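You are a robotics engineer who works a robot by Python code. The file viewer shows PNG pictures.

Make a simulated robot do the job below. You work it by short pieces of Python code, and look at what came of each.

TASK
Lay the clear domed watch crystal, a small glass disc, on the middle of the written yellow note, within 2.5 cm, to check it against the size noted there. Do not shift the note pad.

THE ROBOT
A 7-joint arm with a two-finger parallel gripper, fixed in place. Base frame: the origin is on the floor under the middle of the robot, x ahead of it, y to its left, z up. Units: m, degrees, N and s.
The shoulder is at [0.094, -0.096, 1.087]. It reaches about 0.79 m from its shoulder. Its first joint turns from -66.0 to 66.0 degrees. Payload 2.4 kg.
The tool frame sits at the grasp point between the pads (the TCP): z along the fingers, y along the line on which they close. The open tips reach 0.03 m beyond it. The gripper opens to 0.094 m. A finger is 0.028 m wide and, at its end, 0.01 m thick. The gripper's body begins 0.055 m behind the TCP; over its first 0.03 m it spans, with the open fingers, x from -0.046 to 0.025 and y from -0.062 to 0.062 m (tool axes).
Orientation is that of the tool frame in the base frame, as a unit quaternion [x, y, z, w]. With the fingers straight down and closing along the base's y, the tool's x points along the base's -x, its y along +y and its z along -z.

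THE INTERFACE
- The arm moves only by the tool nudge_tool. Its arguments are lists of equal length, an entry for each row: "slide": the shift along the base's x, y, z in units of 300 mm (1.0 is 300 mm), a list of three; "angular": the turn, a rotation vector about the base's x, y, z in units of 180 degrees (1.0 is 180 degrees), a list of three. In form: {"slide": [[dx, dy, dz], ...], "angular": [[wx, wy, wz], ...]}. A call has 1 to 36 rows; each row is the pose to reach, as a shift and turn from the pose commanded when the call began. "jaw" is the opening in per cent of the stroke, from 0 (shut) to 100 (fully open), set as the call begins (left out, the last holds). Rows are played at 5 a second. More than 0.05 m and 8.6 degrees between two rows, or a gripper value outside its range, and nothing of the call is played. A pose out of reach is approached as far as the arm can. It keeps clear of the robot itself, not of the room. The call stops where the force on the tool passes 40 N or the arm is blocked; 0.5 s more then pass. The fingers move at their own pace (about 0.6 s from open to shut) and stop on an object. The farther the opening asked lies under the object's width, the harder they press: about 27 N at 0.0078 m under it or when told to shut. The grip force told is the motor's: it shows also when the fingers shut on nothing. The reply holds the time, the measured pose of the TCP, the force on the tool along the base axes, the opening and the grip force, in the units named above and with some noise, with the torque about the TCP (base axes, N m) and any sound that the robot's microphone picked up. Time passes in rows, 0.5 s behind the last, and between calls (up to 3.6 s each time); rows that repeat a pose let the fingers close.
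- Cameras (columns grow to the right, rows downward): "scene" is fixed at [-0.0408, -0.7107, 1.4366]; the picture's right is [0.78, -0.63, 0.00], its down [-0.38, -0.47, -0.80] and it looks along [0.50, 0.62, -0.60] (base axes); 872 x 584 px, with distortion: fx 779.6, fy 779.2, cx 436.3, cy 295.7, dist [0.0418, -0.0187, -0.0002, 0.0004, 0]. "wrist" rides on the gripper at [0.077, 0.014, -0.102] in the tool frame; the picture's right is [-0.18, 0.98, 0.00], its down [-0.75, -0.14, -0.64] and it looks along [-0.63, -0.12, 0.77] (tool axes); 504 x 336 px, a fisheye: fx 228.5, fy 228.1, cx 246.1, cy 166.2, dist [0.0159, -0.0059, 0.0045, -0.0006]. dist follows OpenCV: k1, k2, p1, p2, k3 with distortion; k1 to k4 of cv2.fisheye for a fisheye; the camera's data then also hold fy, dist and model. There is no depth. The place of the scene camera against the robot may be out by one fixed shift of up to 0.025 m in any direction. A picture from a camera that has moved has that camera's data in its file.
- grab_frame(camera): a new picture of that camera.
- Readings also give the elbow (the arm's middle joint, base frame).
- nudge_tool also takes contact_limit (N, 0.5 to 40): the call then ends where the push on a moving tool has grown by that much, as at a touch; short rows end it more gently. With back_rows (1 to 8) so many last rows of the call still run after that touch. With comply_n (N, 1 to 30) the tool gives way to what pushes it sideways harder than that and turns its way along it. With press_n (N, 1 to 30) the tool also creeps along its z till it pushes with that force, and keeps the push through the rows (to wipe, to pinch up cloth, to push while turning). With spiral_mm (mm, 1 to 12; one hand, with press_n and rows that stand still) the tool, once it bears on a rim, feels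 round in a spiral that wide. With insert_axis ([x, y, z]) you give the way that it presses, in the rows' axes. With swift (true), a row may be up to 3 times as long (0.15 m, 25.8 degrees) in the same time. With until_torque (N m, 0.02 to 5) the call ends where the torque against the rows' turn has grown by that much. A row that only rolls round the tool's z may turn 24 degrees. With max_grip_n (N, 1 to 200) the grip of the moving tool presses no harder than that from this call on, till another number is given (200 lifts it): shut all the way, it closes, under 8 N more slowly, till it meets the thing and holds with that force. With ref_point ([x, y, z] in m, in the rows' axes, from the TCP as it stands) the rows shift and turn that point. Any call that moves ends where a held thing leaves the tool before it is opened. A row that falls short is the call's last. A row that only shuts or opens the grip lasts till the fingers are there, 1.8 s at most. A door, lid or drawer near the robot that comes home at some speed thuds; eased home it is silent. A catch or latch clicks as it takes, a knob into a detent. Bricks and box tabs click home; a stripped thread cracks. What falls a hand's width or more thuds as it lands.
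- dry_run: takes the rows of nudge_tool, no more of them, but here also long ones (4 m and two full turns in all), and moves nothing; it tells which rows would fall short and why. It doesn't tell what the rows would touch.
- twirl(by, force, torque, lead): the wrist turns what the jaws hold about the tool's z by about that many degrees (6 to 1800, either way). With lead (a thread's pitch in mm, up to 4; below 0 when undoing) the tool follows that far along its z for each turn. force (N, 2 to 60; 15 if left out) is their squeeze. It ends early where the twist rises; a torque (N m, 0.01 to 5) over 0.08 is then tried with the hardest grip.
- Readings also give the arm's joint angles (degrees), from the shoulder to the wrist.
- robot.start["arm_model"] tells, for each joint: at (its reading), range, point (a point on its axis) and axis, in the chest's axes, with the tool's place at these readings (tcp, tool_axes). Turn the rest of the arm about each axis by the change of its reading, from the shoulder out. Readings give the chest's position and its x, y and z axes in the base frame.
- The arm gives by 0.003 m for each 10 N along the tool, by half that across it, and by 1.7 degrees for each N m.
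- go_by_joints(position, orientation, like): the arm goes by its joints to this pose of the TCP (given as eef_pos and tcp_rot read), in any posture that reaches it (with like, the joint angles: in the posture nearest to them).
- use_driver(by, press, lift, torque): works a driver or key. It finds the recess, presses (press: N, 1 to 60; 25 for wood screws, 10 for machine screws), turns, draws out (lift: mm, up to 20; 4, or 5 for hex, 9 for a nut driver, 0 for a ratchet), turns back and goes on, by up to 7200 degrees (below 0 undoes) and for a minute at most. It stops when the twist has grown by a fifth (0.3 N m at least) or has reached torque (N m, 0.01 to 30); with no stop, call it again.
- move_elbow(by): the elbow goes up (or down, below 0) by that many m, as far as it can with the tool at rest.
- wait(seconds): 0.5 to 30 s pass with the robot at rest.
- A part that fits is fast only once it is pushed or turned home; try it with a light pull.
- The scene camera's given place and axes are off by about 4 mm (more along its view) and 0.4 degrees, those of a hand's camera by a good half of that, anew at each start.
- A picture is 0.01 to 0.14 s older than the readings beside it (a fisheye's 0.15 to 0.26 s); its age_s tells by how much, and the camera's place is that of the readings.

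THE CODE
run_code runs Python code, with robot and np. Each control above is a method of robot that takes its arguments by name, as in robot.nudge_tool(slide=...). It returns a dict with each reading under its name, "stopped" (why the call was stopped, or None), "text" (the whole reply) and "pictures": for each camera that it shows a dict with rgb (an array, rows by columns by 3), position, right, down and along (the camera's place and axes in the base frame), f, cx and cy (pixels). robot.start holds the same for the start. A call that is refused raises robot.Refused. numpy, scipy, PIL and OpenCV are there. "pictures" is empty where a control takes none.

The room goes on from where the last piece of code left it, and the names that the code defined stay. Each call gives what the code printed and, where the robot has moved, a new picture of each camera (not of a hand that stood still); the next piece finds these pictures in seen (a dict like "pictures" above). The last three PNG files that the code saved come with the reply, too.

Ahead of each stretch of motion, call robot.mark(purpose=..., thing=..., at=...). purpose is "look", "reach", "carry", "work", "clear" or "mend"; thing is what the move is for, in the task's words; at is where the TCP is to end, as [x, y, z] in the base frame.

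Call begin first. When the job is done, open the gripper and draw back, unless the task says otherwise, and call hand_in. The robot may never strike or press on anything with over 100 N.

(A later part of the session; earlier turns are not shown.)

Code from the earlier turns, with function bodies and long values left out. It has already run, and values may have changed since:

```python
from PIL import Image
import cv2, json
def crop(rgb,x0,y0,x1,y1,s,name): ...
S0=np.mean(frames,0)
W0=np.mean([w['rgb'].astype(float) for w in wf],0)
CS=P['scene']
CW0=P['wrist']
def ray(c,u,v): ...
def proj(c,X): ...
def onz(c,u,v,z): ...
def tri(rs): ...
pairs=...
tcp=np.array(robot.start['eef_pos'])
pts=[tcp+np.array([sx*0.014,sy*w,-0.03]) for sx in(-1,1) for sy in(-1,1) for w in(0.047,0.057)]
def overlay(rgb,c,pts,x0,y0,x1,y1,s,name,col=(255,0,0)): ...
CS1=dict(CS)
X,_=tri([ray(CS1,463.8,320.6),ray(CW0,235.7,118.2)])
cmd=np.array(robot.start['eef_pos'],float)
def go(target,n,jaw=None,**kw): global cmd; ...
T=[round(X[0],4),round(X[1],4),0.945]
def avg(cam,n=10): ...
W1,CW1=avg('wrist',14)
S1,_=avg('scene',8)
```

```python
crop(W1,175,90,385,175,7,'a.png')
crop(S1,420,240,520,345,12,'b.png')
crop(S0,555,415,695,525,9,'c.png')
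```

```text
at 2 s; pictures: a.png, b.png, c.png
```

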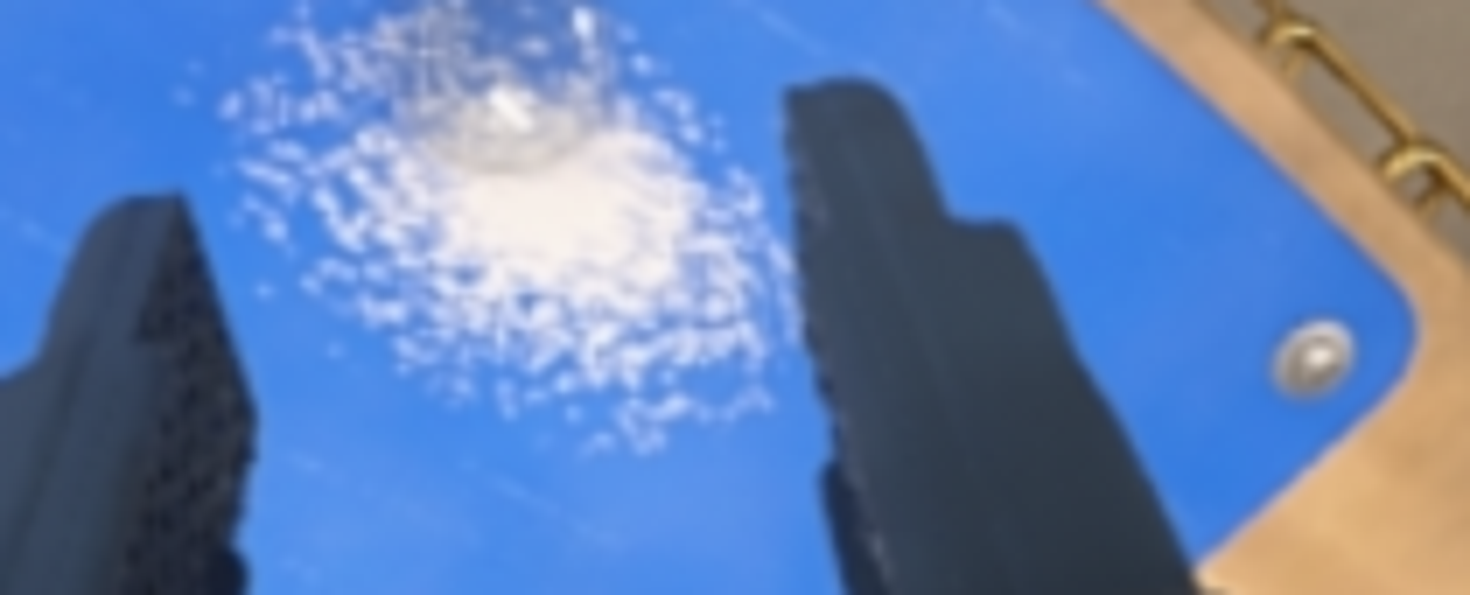

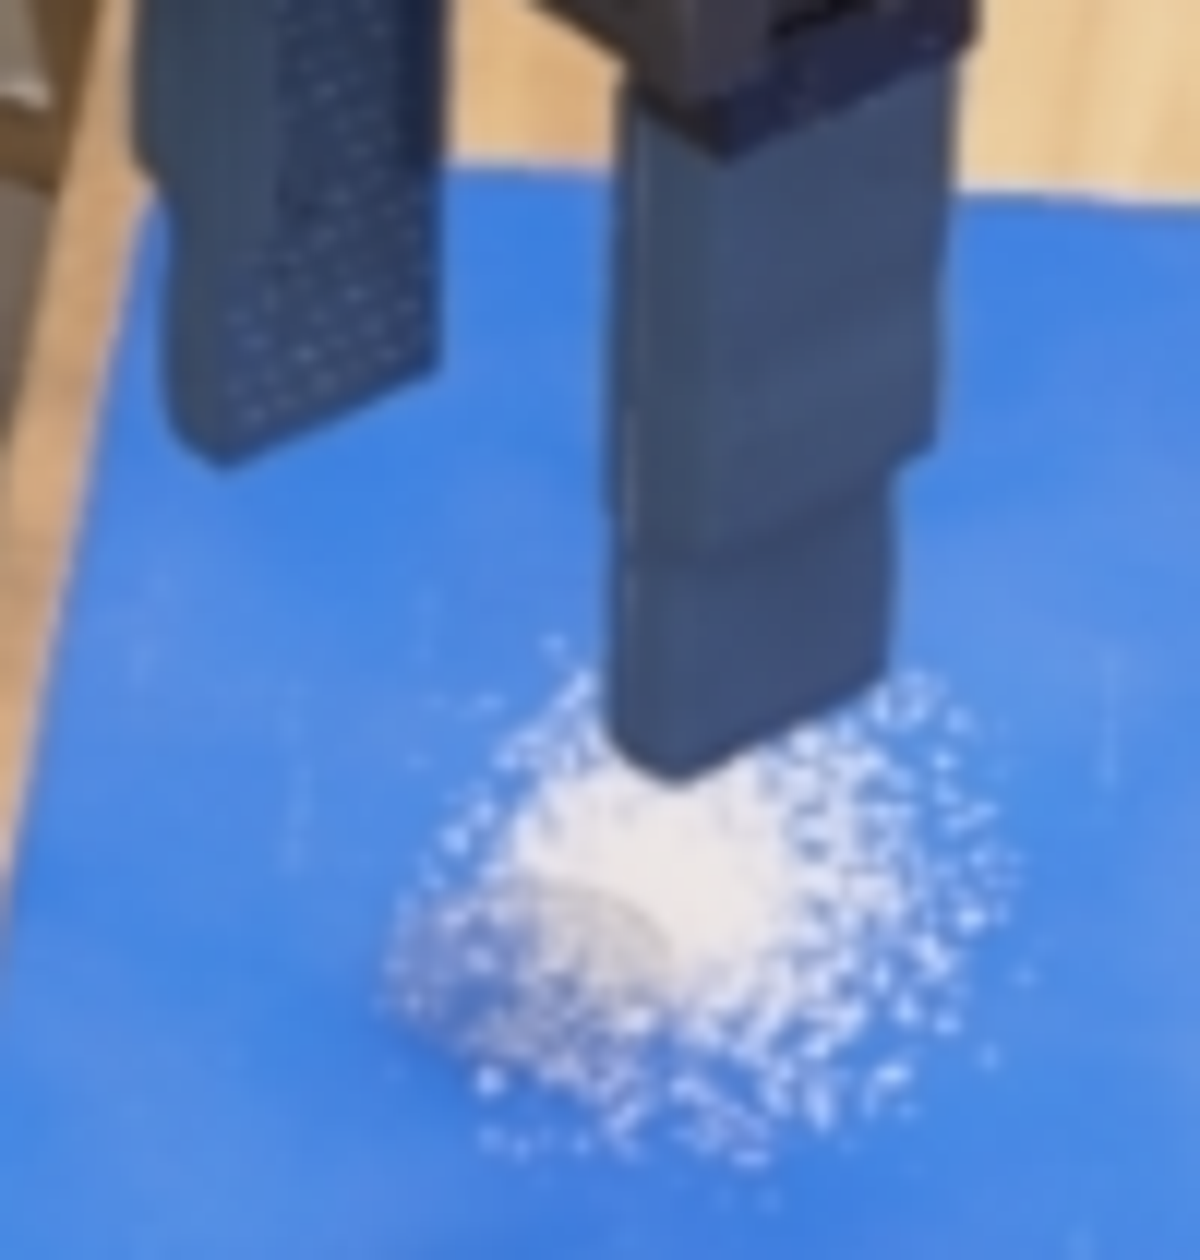

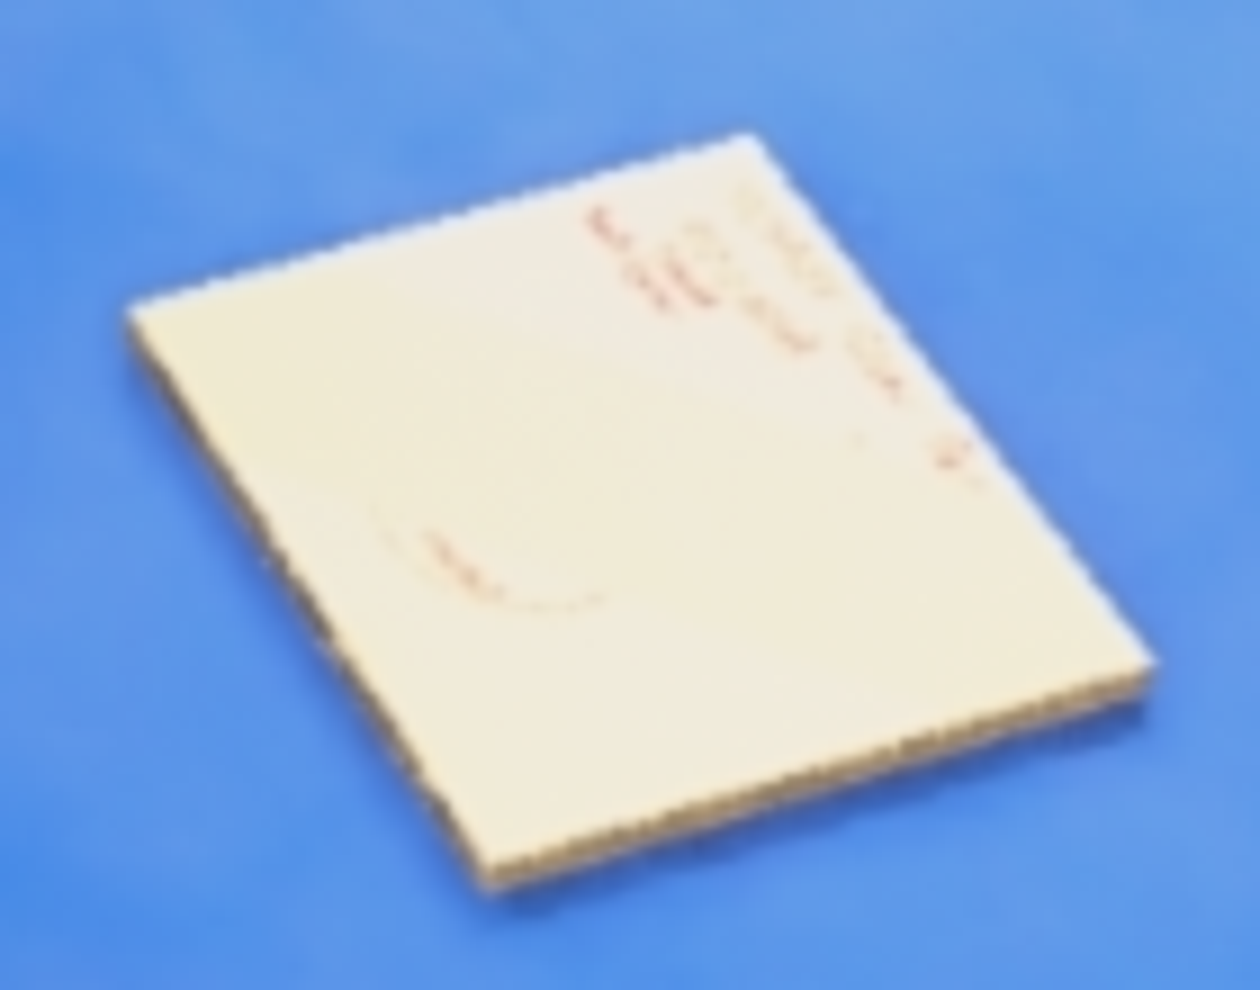

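```python
from scipy.optimize import least_squares
from scipy.spatial.transform import Rotation as Rot
def px(x0,y0,s,u,v): return (x0+u/s-.5,y0+v/s-.5)
def adj(c,p):
    c2={k:v for k,v in c.items() if k!='rgb'}; R=Rot.from_rotvec(p[3:6]).as_matrix()
    c2['position']=np.array(c['position'])+p[:3]
    for k in('right','down','along'): c2[k]=R@np.array(c[k])
    return c2
feat={
'stud':{'S':(444.3,259.3),'W0':px(90,70,4,838,272),'W1':px(175,90,7,1312,358)},
'n1':{'S':px(555,415,9,122,310),'W0':px(70,100,12,605,215),'W1':px(0,90,8,380,146)},
'n2':{'S':px(555,415,9,752,128),'W0':px(70,100,12,675,602),'W1':px(0,90,8,513,568)},
'n3':{'S':px(555,415,9,1160,660),'W0':px(70,100,12,310,556),'W1':px(0,90,8,225,517)},
'n4':{'S':px(555,415,9,487,868),'W0':px(70,100,12,224,186),'W1':px(0,90,8,84,142)},
'grain':{'S':px(440,285,14,292,630),'W1':px(200,70,12,385,212),'W0':px(205,100,16,352,197)},
'g2':{'S':px(440,285,14,250,350),'W1':px(200,70,12,798,348)},
'g3':{'S':px(440,285,14,595,719),'W1':px(200,70,12,92,420)},
'g4':{'S':px(440,285,14,875,600),'W1':px(200,70,12,152,738)},
'cr':{'S':px(440,285,14,342,507),'W1':px(200,70,12,566,362)},
}
tcp0=np.array([0.3119,-0.12,1.1253]); tcp1=CW1['position']-(CW0['position']-tcp0); print(tcp1)
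# fingertip inner corners: (cam, tcp, sx, y, px)
fing=[('S',tcp0,-1,.047,px(280,60,8,283,678)),('S',tcp0,1,.047,px(280,60,8,463,615)),
('S',tcp1,-1,.0275,px(420,240,12,222,472)),('S',tcp1,1,.0275,px(420,240,12,440,374)),
('W0',tcp0,-1,.047,px(90,70,4,906,117)),('W0',tcp0,-1,-.047,px(90,70,4,338,211)),('W0',tcp0,1,-.047,px(90,70,4,389,333)),
('W1',tcp1,-1,.0275,px(175,90,7,783,90)),('W1',tcp1,-1,-.0275,px(175,90,7,184,191)),('W1',tcp1,1,-.0275,px(175,90,7,259,415))]
names=list(feat)
def cams(p): return {'S':adj(CS,p[:6]),'W0':adj(CW0,p[6:12]),'W1':adj(CW1,p[6:12])}
def res(p):
    C=cams(p); r=[p[:3]/0.015,p[3:6]/0.007,p[6:9]/0.0025,p[9:12]/0.004,[(p[12]-0.0135)/0.001,(p[13]-0.03)/0.001]]
    for i,n in enumerate(names):
        for c,uv in feat[n].items(): r.append((proj(C[c],p[14+3*i:17+3*i])[0]-uv)/0.5)
    for c,t,sx,y,uv in fing: r.append((proj(C[c],t+np.array([sx*p[12],y,-p[13]]))[0]-uv)/0.6)
    return np.concatenate(r)
p0=np.r_[np.zeros(12),.014,.03,np.concatenate([onz(CS1,*feat[n]['S'],0.865) for n in names])]
sol=least_squares(res,p0,x_scale=0.001); p=sol.x
np.set_printoptions(precision=4,suppress=True)
print(p[:14],sol.cost)
F={n:p[14+3*i:17+3*i] for i,n in enumerate(names)}
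for n in F: print(n,F[n])
C=cams(p)
note=np.mean([F['n%d'%i] for i in(1,2,3,4)],0); print('note',note,[np.linalg.norm(F['n%d'%i]-F['n%d'%(i%4+1)]) for i in (1,2,3,4)])
circ=lambda c,r:[c+np.array([r*np.cos(a),r*np.sin(a),0]) for a in np.linspace(0,2*np.pi,24,endpoint=False)]
overlay(W1,C['W1'],circ(F['cr'],0.0142),215,72,280,130,16,'a.png')
overlay(S1,C['S'],circ(F['cr'],0.0142),440,295,500,345,16,'b.png')
```

```text
[ 0.4221 -0.1618  0.9443]
[-0.0165 -0.0042  0.007   0.004   0.0015  0.      0.0021  0.     -0.
  0.0029 -0.0064  0.004   0.0133  0.03  ] 27.137643519897026
stud [ 0.4877 -0.049   0.8614]
n1 [ 0.3738 -0.3824  0.8595]
n2 [ 0.4472 -0.4085  0.861 ]
n3 [ 0.4212 -0.4833  0.8602]
n4 [ 0.3478 -0.457   0.8591]
grain [ 0.4117 -0.1726  0.8593]
g2 [ 0.4268 -0.1457  0.8644]
g3 [ 0.4236 -0.1975  0.8594]
g4 [ 0.4521 -0.2005  0.8592]
cr [ 0.4261 -0.1621  0.8589]
note [ 0.3975 -0.4328  0.8599] [np.float64(0.0779114726354534), np.float64(0.07911644682317803), np.float64(0.0779003619168045), np.float64(0.07889485366547765)]
at 2 s; pictures: a.png, b.png
```

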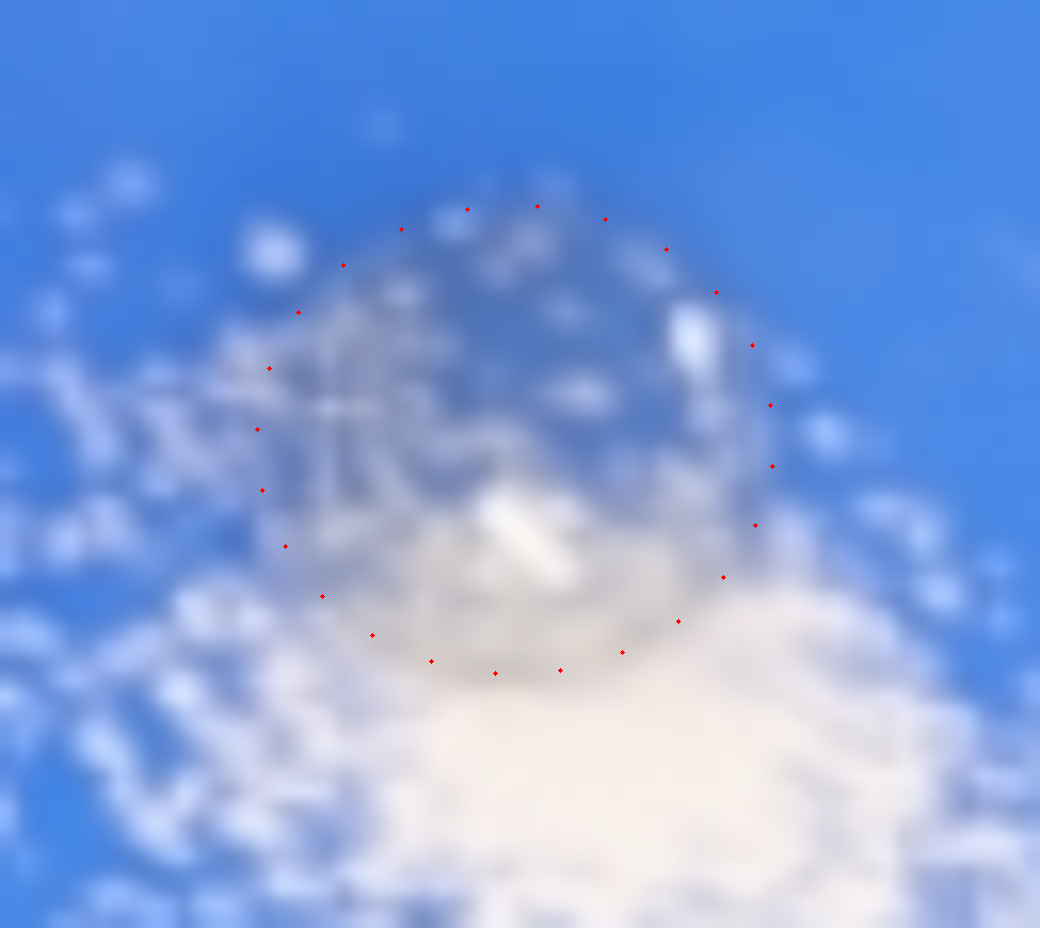

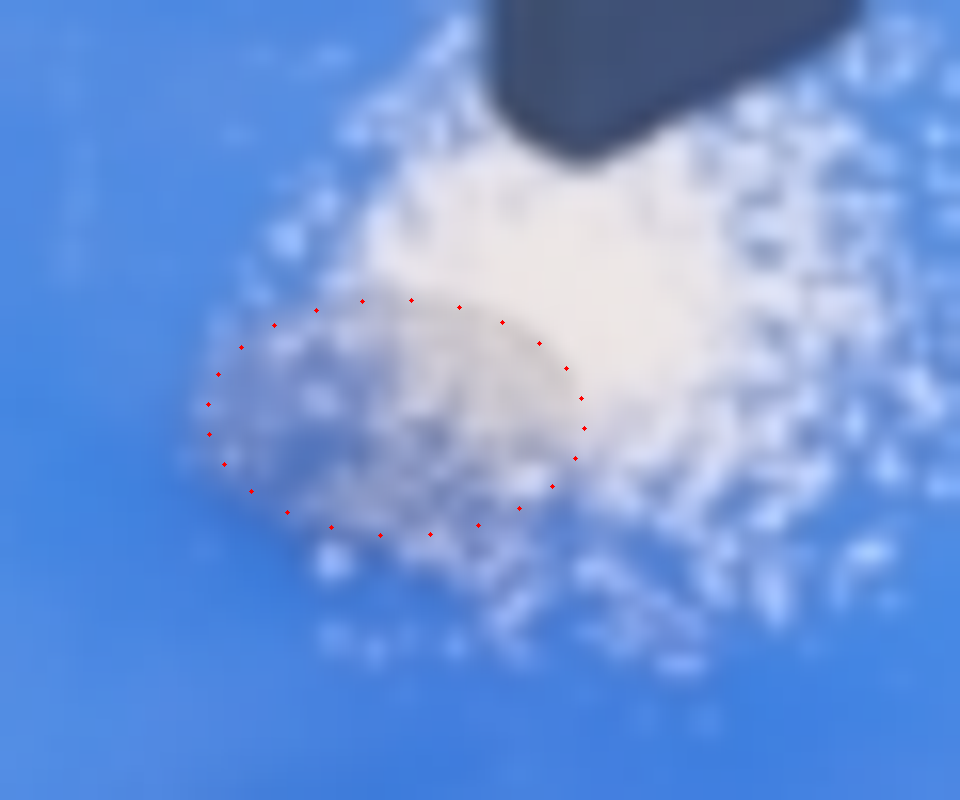

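```python
def path(pts,jaw=None,**kw):
    global cmd
    a=dict(slide=[((np.array(q)-cmd)/0.3).tolist() for q in pts],angular=[[0,0,0]]*len(pts),**kw)
    if jaw is not None:a['jaw']=jaw
    r=robot.nudge_tool(**a); print(r['text'])
    cmd=np.array(r['eef_pos'] if r['stopped'] else pts[-1],float); return r
gx,gy=0.4260,-0.1616
robot.mark(purpose='reach',thing='watch crystal',at=[gx,gy,0.889])
zs=list(np.arange(0.940,0.8995,-0.005))+[0.897]+list(np.arange(0.895,0.8805,-0.001))
pts=[[cmd[0]+(gx-cmd[0])*min(1,(i+1)/6),cmd[1]+(gy-cmd[1])*min(1,(i+1)/6),z] for i,z in enumerate(zs)]
r=path(pts,jaw=47,contact_limit=3)
W2,CW2=avg('wrist',8); S2,_=avg('scene',6)
crop(W2,180,80,320,180,8,'a.png'); crop(S2,420,260,520,360,10,'b.png')
```

```text
t: 6.1
eef_pos: [0.4258, -0.1617, 0.8905]
tcp_rot: [0.001, 1.0, 0.0, 0.0]
force: [-0.4, 0.1, -0.5]
wrist_torque: [-0.04, 0.01, -0.01]
gripper_width: 0.044
grasp_force: 0.0
joint angles: [43.1, -30.9, 39.7, 117.4, 0.0, 23.0, -12.2]
elbow: [0.3006, -0.1343, 1.3273]
joints allow a turn about the tool's z of: [200.0, -160.0]
chest position: [-0.0009, -0.0003, 1.1199]
chest axes: [[1.0, 0.0, 0.0], [0.0, 1.0, 0.0], [0.0, 0.0, 1.0]]
stopped in row 17: the force on the tool changed by as much as was asked; the commanded pose now lies on the row's line, as far along as the tool got
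at 6 s; pictures: scene, wrist, a.png, b.png
```

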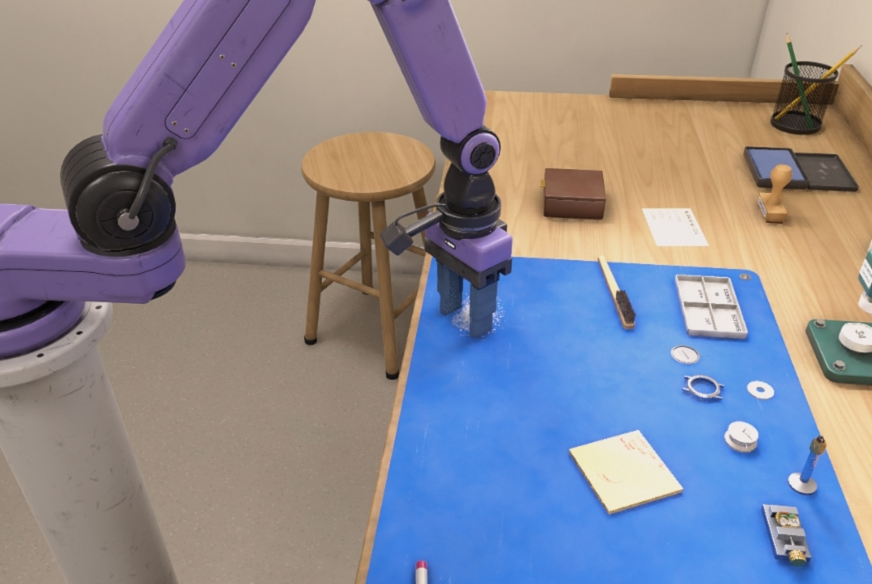

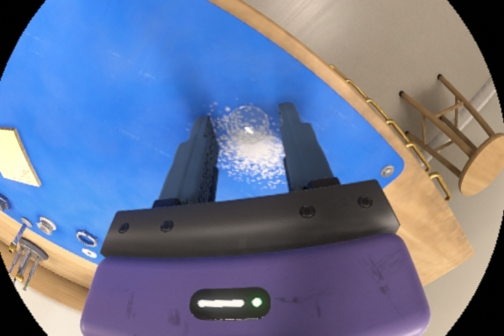

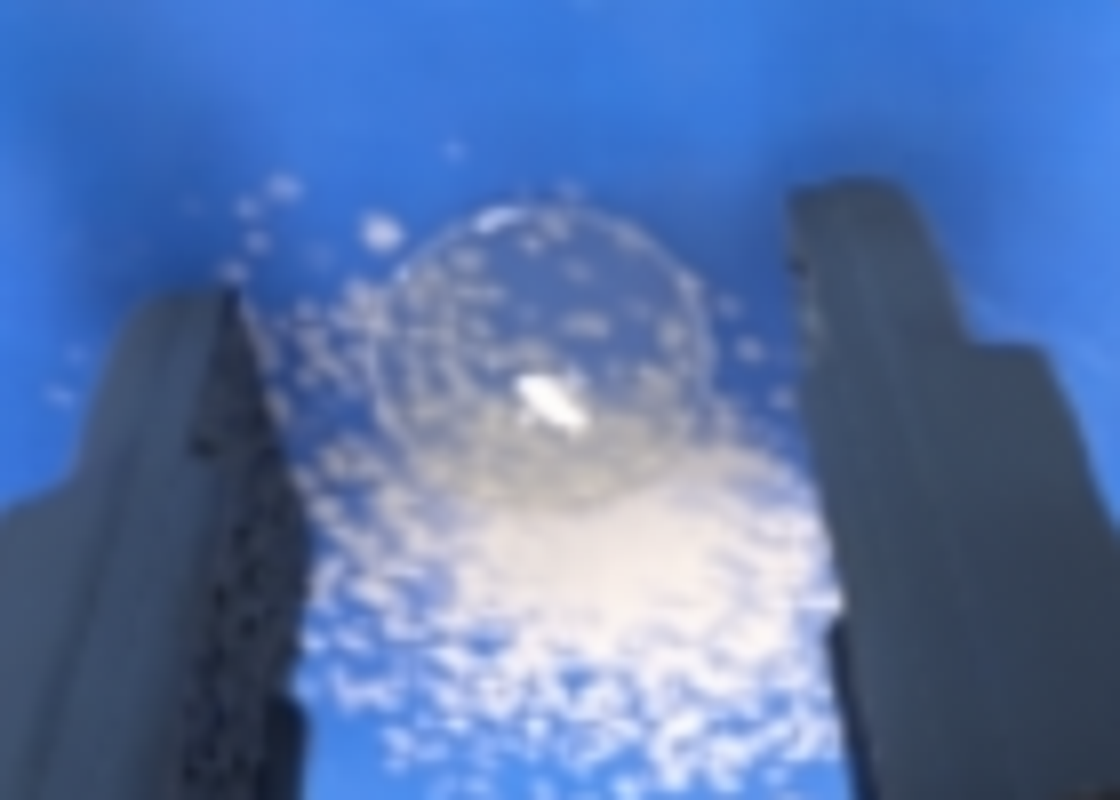

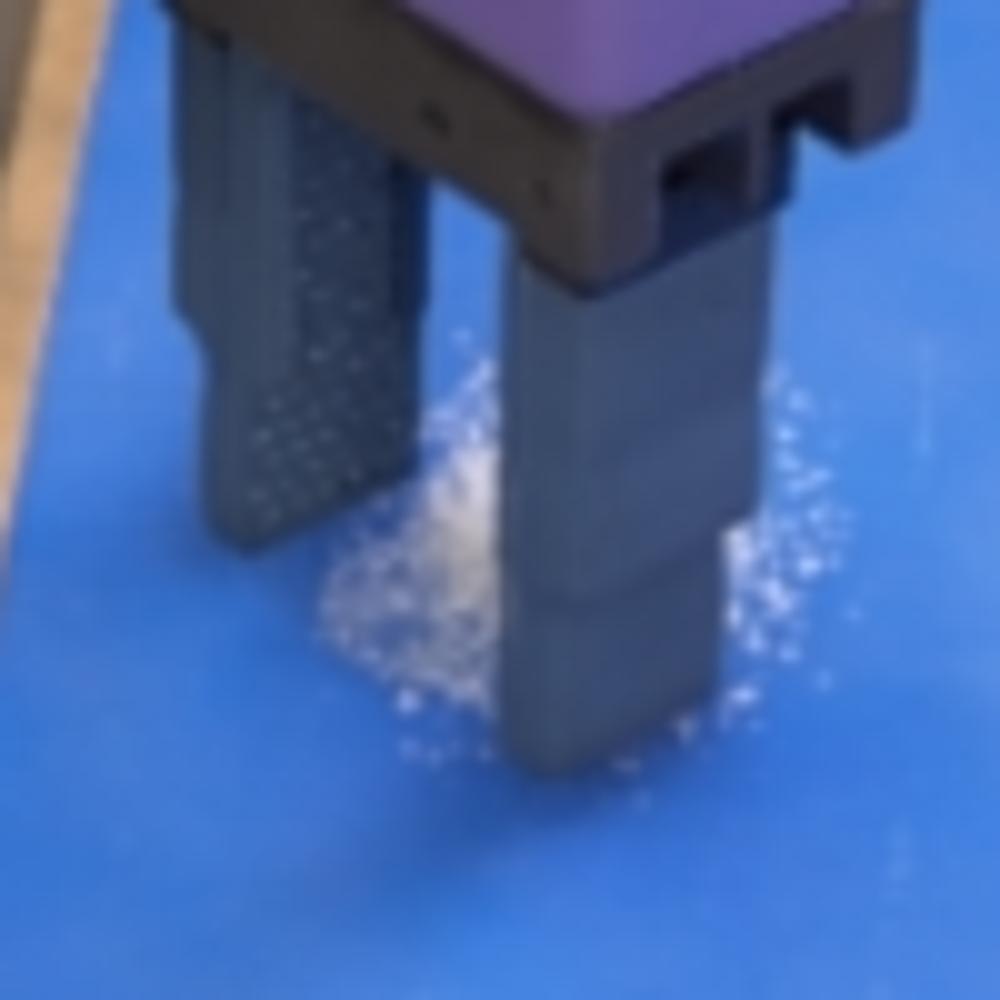

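```python
robot.mark(purpose='reach',thing='watch crystal',at=cmd.tolist())
r=path([cmd.tolist()]*2,jaw=0,max_grip_n=8)
zg=cmd[2]
W3,CW3=avg('wrist',8); S3,_=avg('scene',6)
crop(W3,180,80,320,180,8,'a.png'); crop(S3,420,260,520,360,10,'b.png')
```

```text
t: 7.9
eef_pos: [0.4252, -0.1615, 0.8914]
tcp_rot: [0.001, 1.0, 0.0, 0.0]
force: [1.1, -0.2, -0.1]
mean force: [0.16, -0.26, 0.06]
wrist_torque: [-0.02, 0.01, -0.01]
gripper_width: 0.028
grasp_force: 5.7
joint angles: [43.1, -31.0, 39.6, 117.6, -0.1, 22.9, -12.0]
elbow: [0.3006, -0.1343, 1.3273]
joints allow a turn about the tool's z of: [200.0, -160.0]
chest position: [-0.0009, -0.0003, 1.1199]
chest axes: [[1.0, 0.0, 0.0], [0.0, 1.0, 0.0], [0.0, 0.0, 1.0]]
at 8 s; pictures: scene, wrist, a.png, b.png
```

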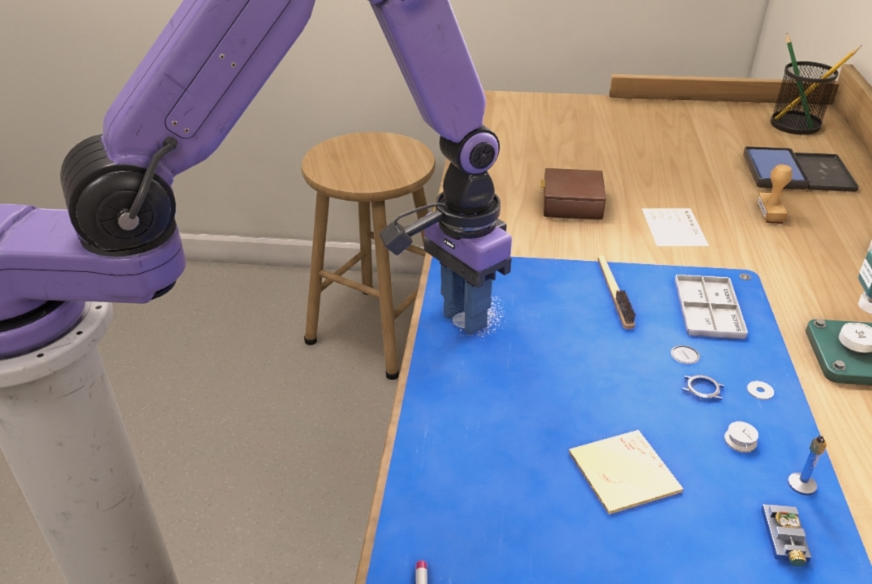

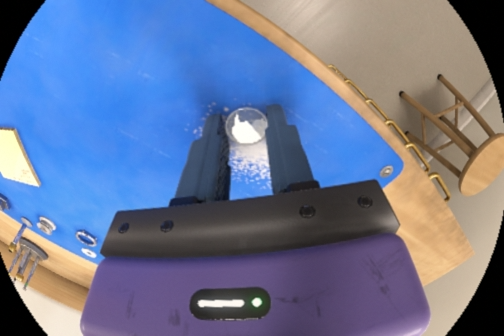

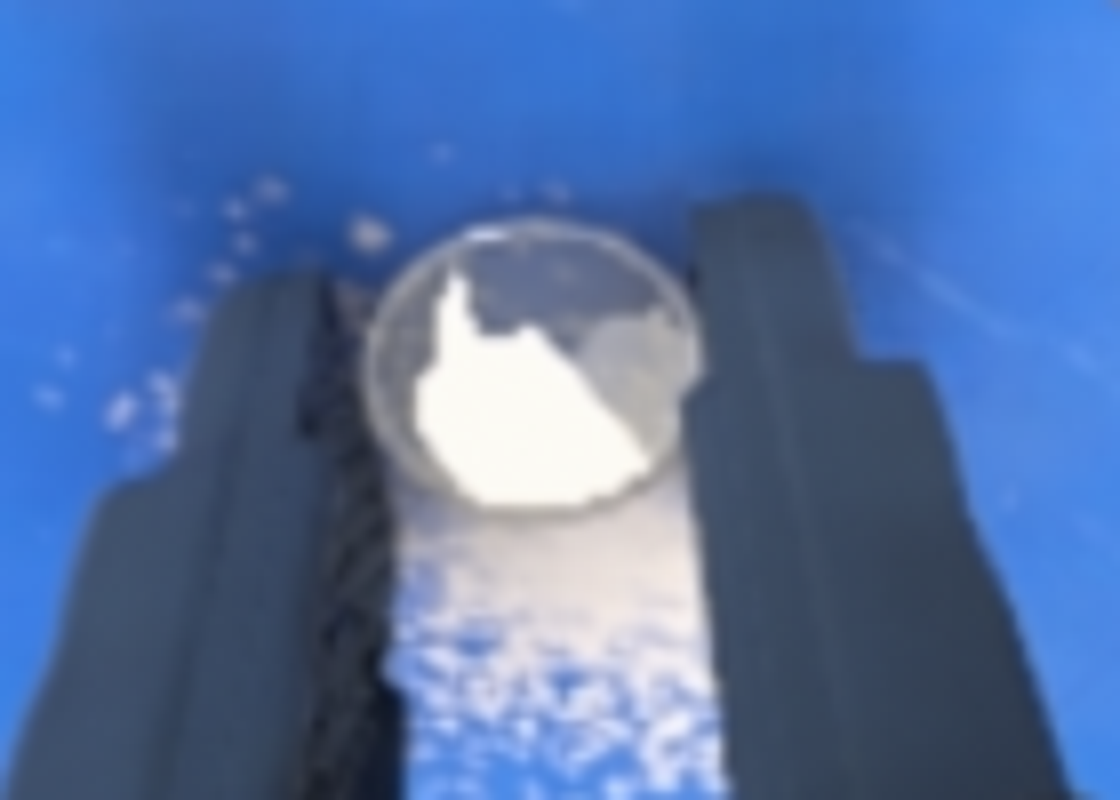

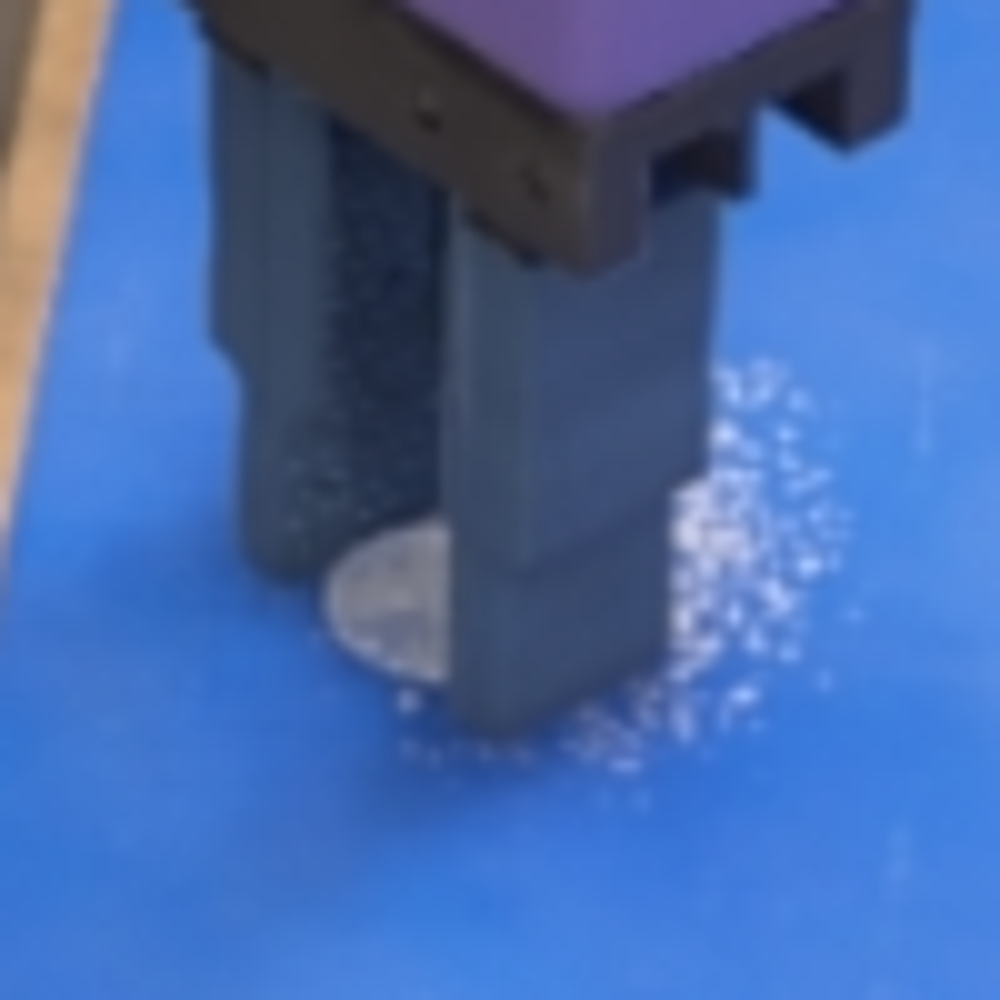

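```python
ests=[np.mean([onz(C[c],*feat['n%d'%i][c],0.866) for i in(1,2,3,4)],0) for c in('S','W0','W1')]; print(ests)
N=np.mean(ests[:2],0); N[0]+=0.001
T=np.array([N[0],N[1],0.910])
robot.mark(purpose='carry',thing='watch crystal',at=[N[0],N[1],0.896])
p0_,p3=cmd.copy(),T; p1=p0_+[0,0,0.075]; p2=p3+[0,0,0.06]
t=np.arange(1,17)/16; s=0.5*t+0.5*t*t*(3-2*t)
pts=[((1-u)**3*p0_+3*u*(1-u)**2*p1+3*u*u*(1-u)*p2+u**3*p3).tolist() for u in s]
r=path(pts)
W4,CW4=avg('wrist',8); S4,_=avg('scene',6)
crop(W4,160,40,340,200,6,'a.png'); crop(S4,555,395,695,525,8,'b.png')
```

```text
[array([ 0.3929, -0.4356,  0.866 ]), array([ 0.3946, -0.4283,  0.866 ]), array([ 0.396 , -0.4229,  0.866 ])]
t: 11.5
eef_pos: [0.3953, -0.4325, 0.9109]
tcp_rot: [0.001, 1.0, 0.0, 0.0]
force: [-0.5, 0.1, 0.5]
wrist_torque: [0.02, 0.01, 0.04]
gripper_width: 0.028
grasp_force: 5.6
joint angles: [54.2, -8.5, 51.4, 83.6, -0.1, 45.0, -45.6]
elbow: [0.2492, -0.2846, 1.2812]
joints allow a turn about the tool's z of: [220.0, -130.0]
chest position: [-0.0009, -0.0003, 1.1199]
chest axes: [[1.0, 0.0, 0.0], [0.0, 1.0, 0.0], [0.0, 0.0, 1.0]]
at 12 s; pictures: scene, wrist, a.png, b.png
```

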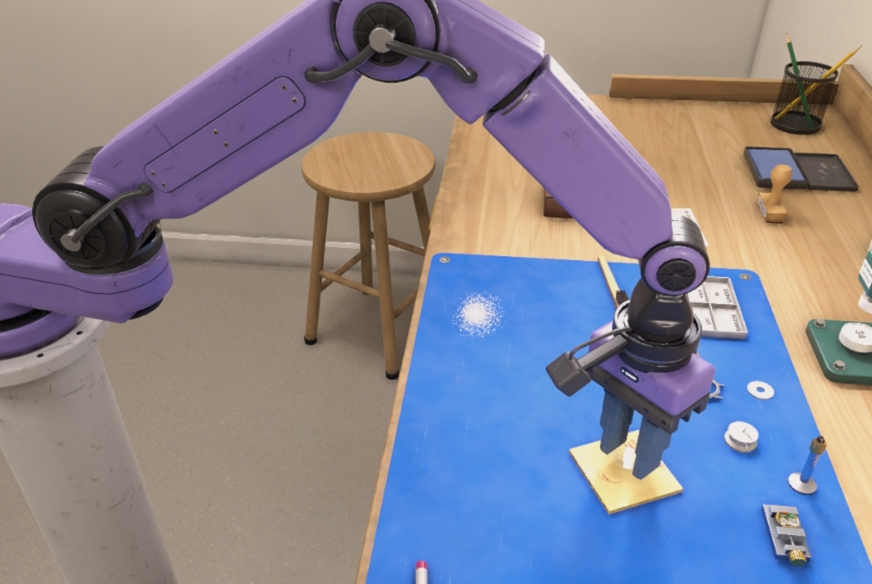

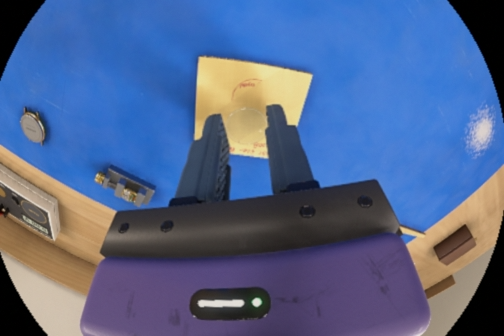

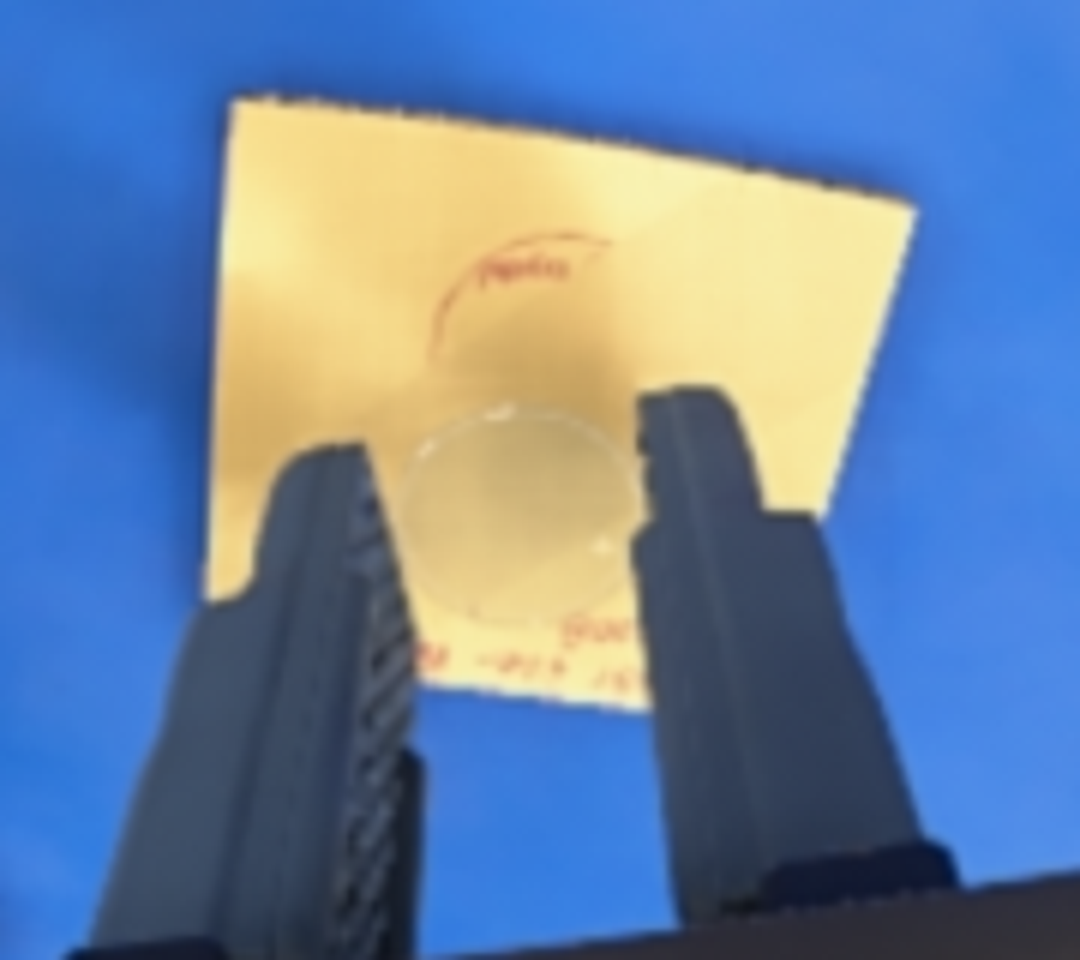

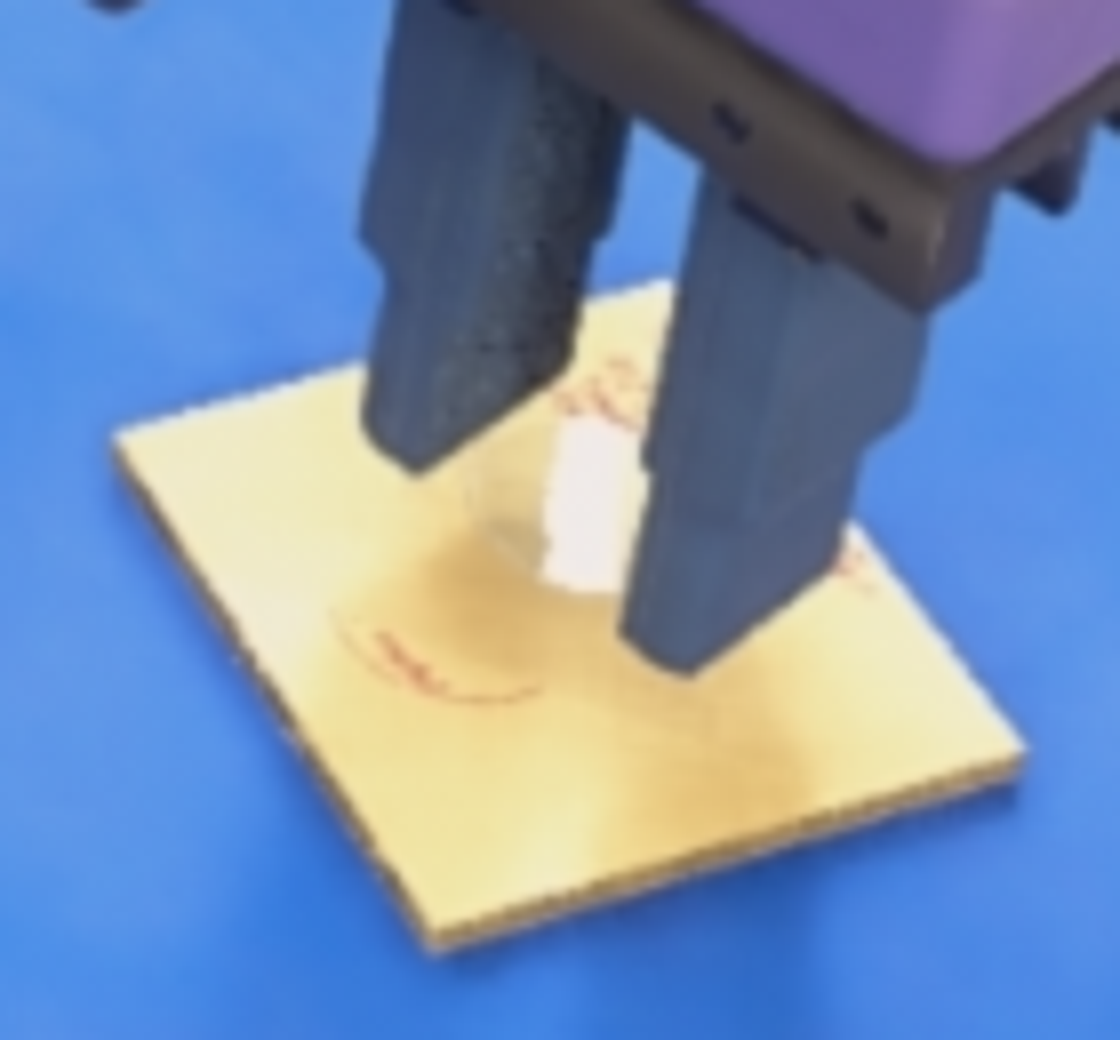

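```python
c4=adj(CW4,p[6:12])
a4=onz(c4,*px(160,40,6,232,100),0.865); a1=onz(c4,*px(160,40,6,917,208),0.865)
e=a1-a4; mid=(a1+a4)/2+np.array([e[1],-e[0],0])/2; print(a4,a1,np.linalg.norm(e),mid)
assert np.linalg.norm(mid[:2]-cmd[:2])<0.008
robot.mark(purpose='carry',thing='watch crystal',at=[cmd[0],cmd[1],0.896])
zs=[0.907,0.904,0.902]+list(np.arange(0.9005,0.8905,-0.0008))
r=path([[cmd[0],cmd[1],z] for z in zs],contact_limit=2)
W5,CW5=avg('wrist',8); S5,_=avg('scene',6)
crop(W5,160,40,340,200,6,'a.png'); crop(S5,555,395,695,525,8,'b.png')
```

```text
[ 0.3467 -0.4538  0.865 ] [ 0.3721 -0.3815  0.865 ] 0.07658138635220284 [ 0.3955 -0.4303  0.865 ]
t: 14.7
eef_pos: [0.3927, -0.4326, 0.8966]
tcp_rot: [0.001, 1.0, 0.0, 0.0]
force: [0.2, 0.6, 0.2]
wrist_torque: [0.05, 0.0, 0.03]
gripper_width: 0.028
grasp_force: 5.2
joint angles: [54.1, -8.4, 53.3, 83.7, -0.1, 43.1, -45.7]
elbow: [0.2511, -0.2859, 1.2728]
joints allow a turn about the tool's z of: [220.0, -130.0]
chest position: [-0.0009, -0.0003, 1.1199]
chest axes: [[1.0, 0.0, 0.0], [0.0, 1.0, 0.0], [0.0, 0.0, 1.0]]
stopped in row 13: the force on the tool changed by as much as was asked; the commanded pose now lies on the row's line, as far along as the tool got
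at 15 s; pictures: scene, wrist, a.png, b.png
```

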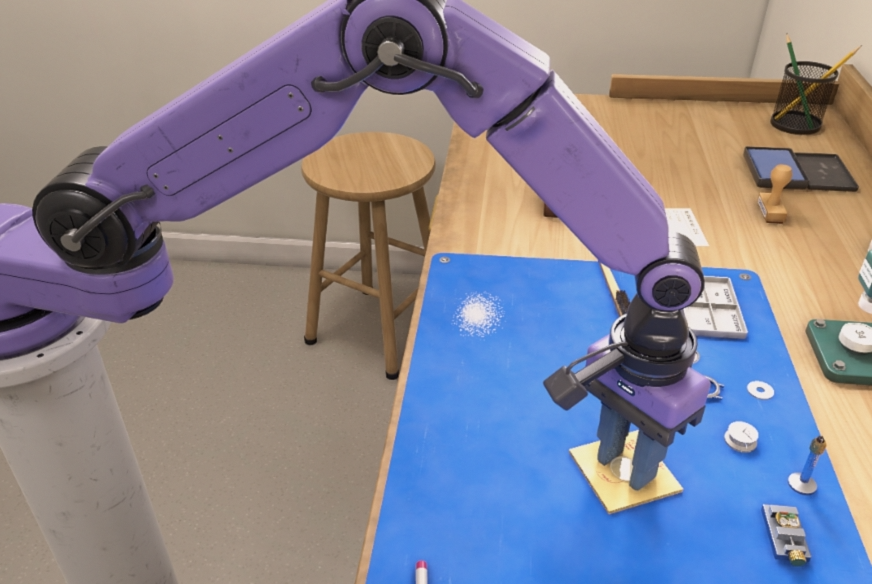

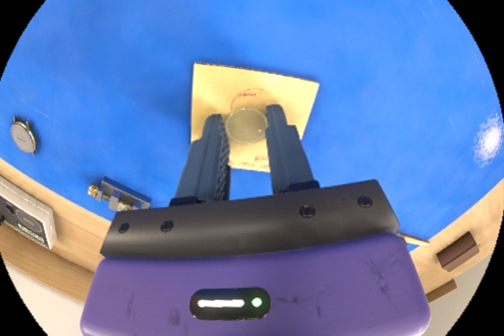

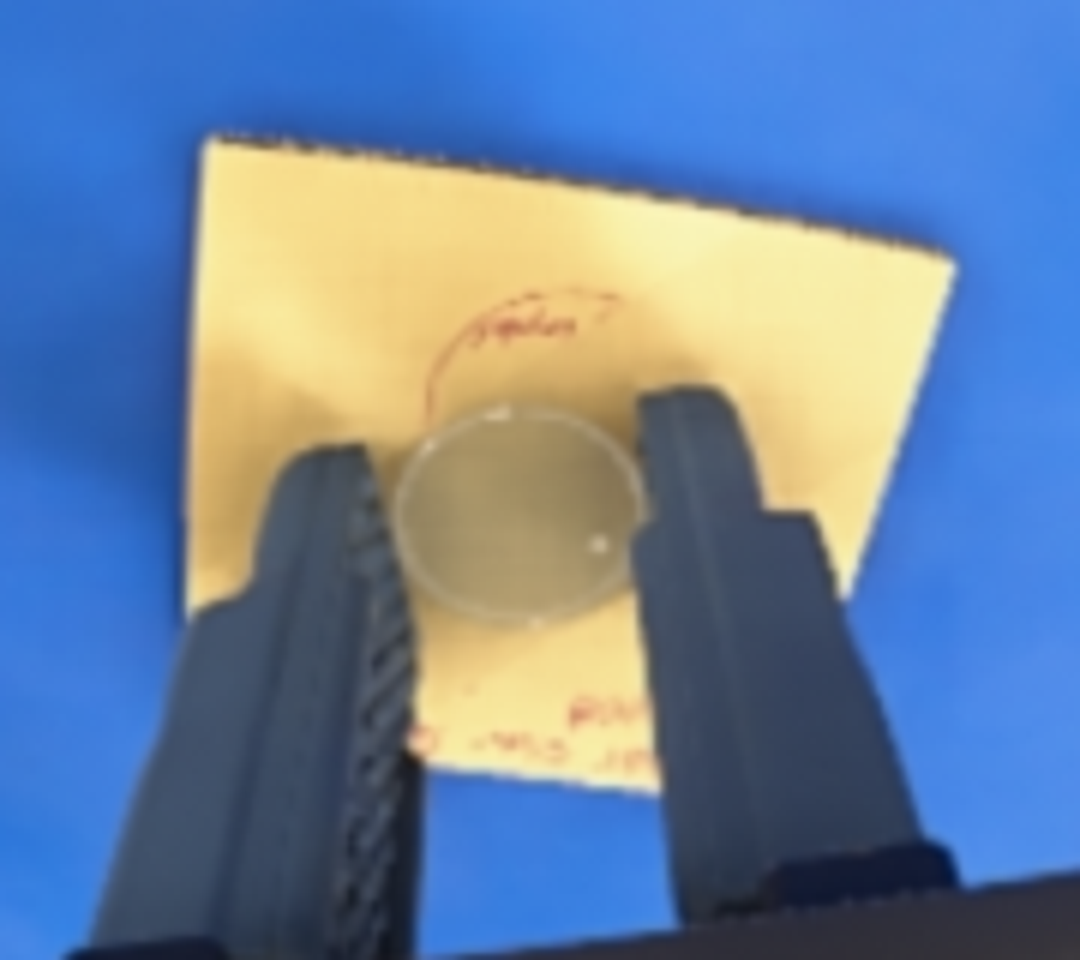

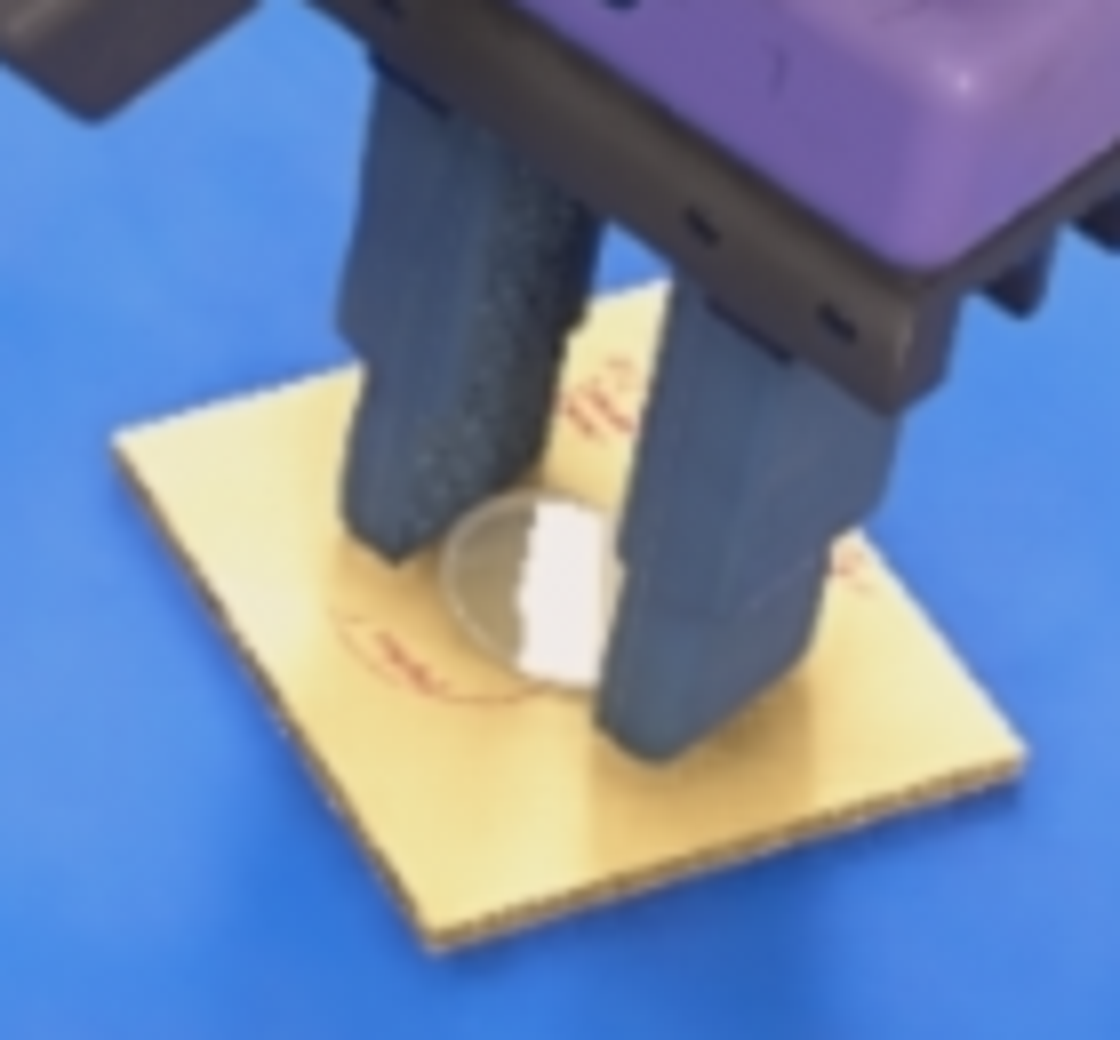

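```python
up=[cmd[0],cmd[1],1.02]
robot.mark(purpose='clear',thing='watch crystal',at=up)
r=path([cmd.tolist()],jaw=45)
assert r['gripper_width']>0.036
r=go(up,7)
W6,CW6=avg('wrist',8); S6,_=avg('scene',8)
crop(W6,190,20,310,130,9,'a.png'); crop(S6,555,415,695,525,9,'b.png')
```

```text
t: 15.2
eef_pos: [0.3927, -0.4326, 0.8966]
tcp_rot: [0.001, 1.0, 0.0, 0.0]
force: [1.0, -0.2, -0.3]
mean force: [-0.14, -0.03, 0.29]
wrist_torque: [0.01, 0.04, 0.01]
gripper_width: 0.0419
grasp_force: 0.1
joint angles: [54.1, -8.4, 53.3, 83.7, -0.1, 43.1, -45.7]
elbow: [0.2511, -0.2859, 1.2728]
joints allow a turn about the tool's z of: [220.0, -130.0]
chest position: [-0.0009, -0.0003, 1.1199]
chest axes: [[1.0, 0.0, 0.0], [0.0, 1.0, 0.0], [0.0, 0.0, 1.0]]
t: 17.0
eef_pos: [0.395, -0.434, 1.02]
tcp_rot: [0.001, 1.0, 0.0, 0.0]
force: [0.5, -0.9, -0.4]
wrist_torque: [-0.02, 0.03, 0.02]
gripper_width: 0.0419
grasp_force: 0.0
joint angles: [53.2, -7.2, 39.5, 80.1, -0.1, 60.4, -46.0]
elbow: [0.2241, -0.2531, 1.329]
joints allow a turn about the tool's z of: [220.0, -130.0]
chest position: [-0.0009, -0.0003, 1.1199]
chest axes: [[1.0, 0.0, 0.0], [0.0, 1.0, 0.0], [0.0, 0.0, 1.0]]
at 17 s; pictures: scene, wrist, a.png, b.png
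```

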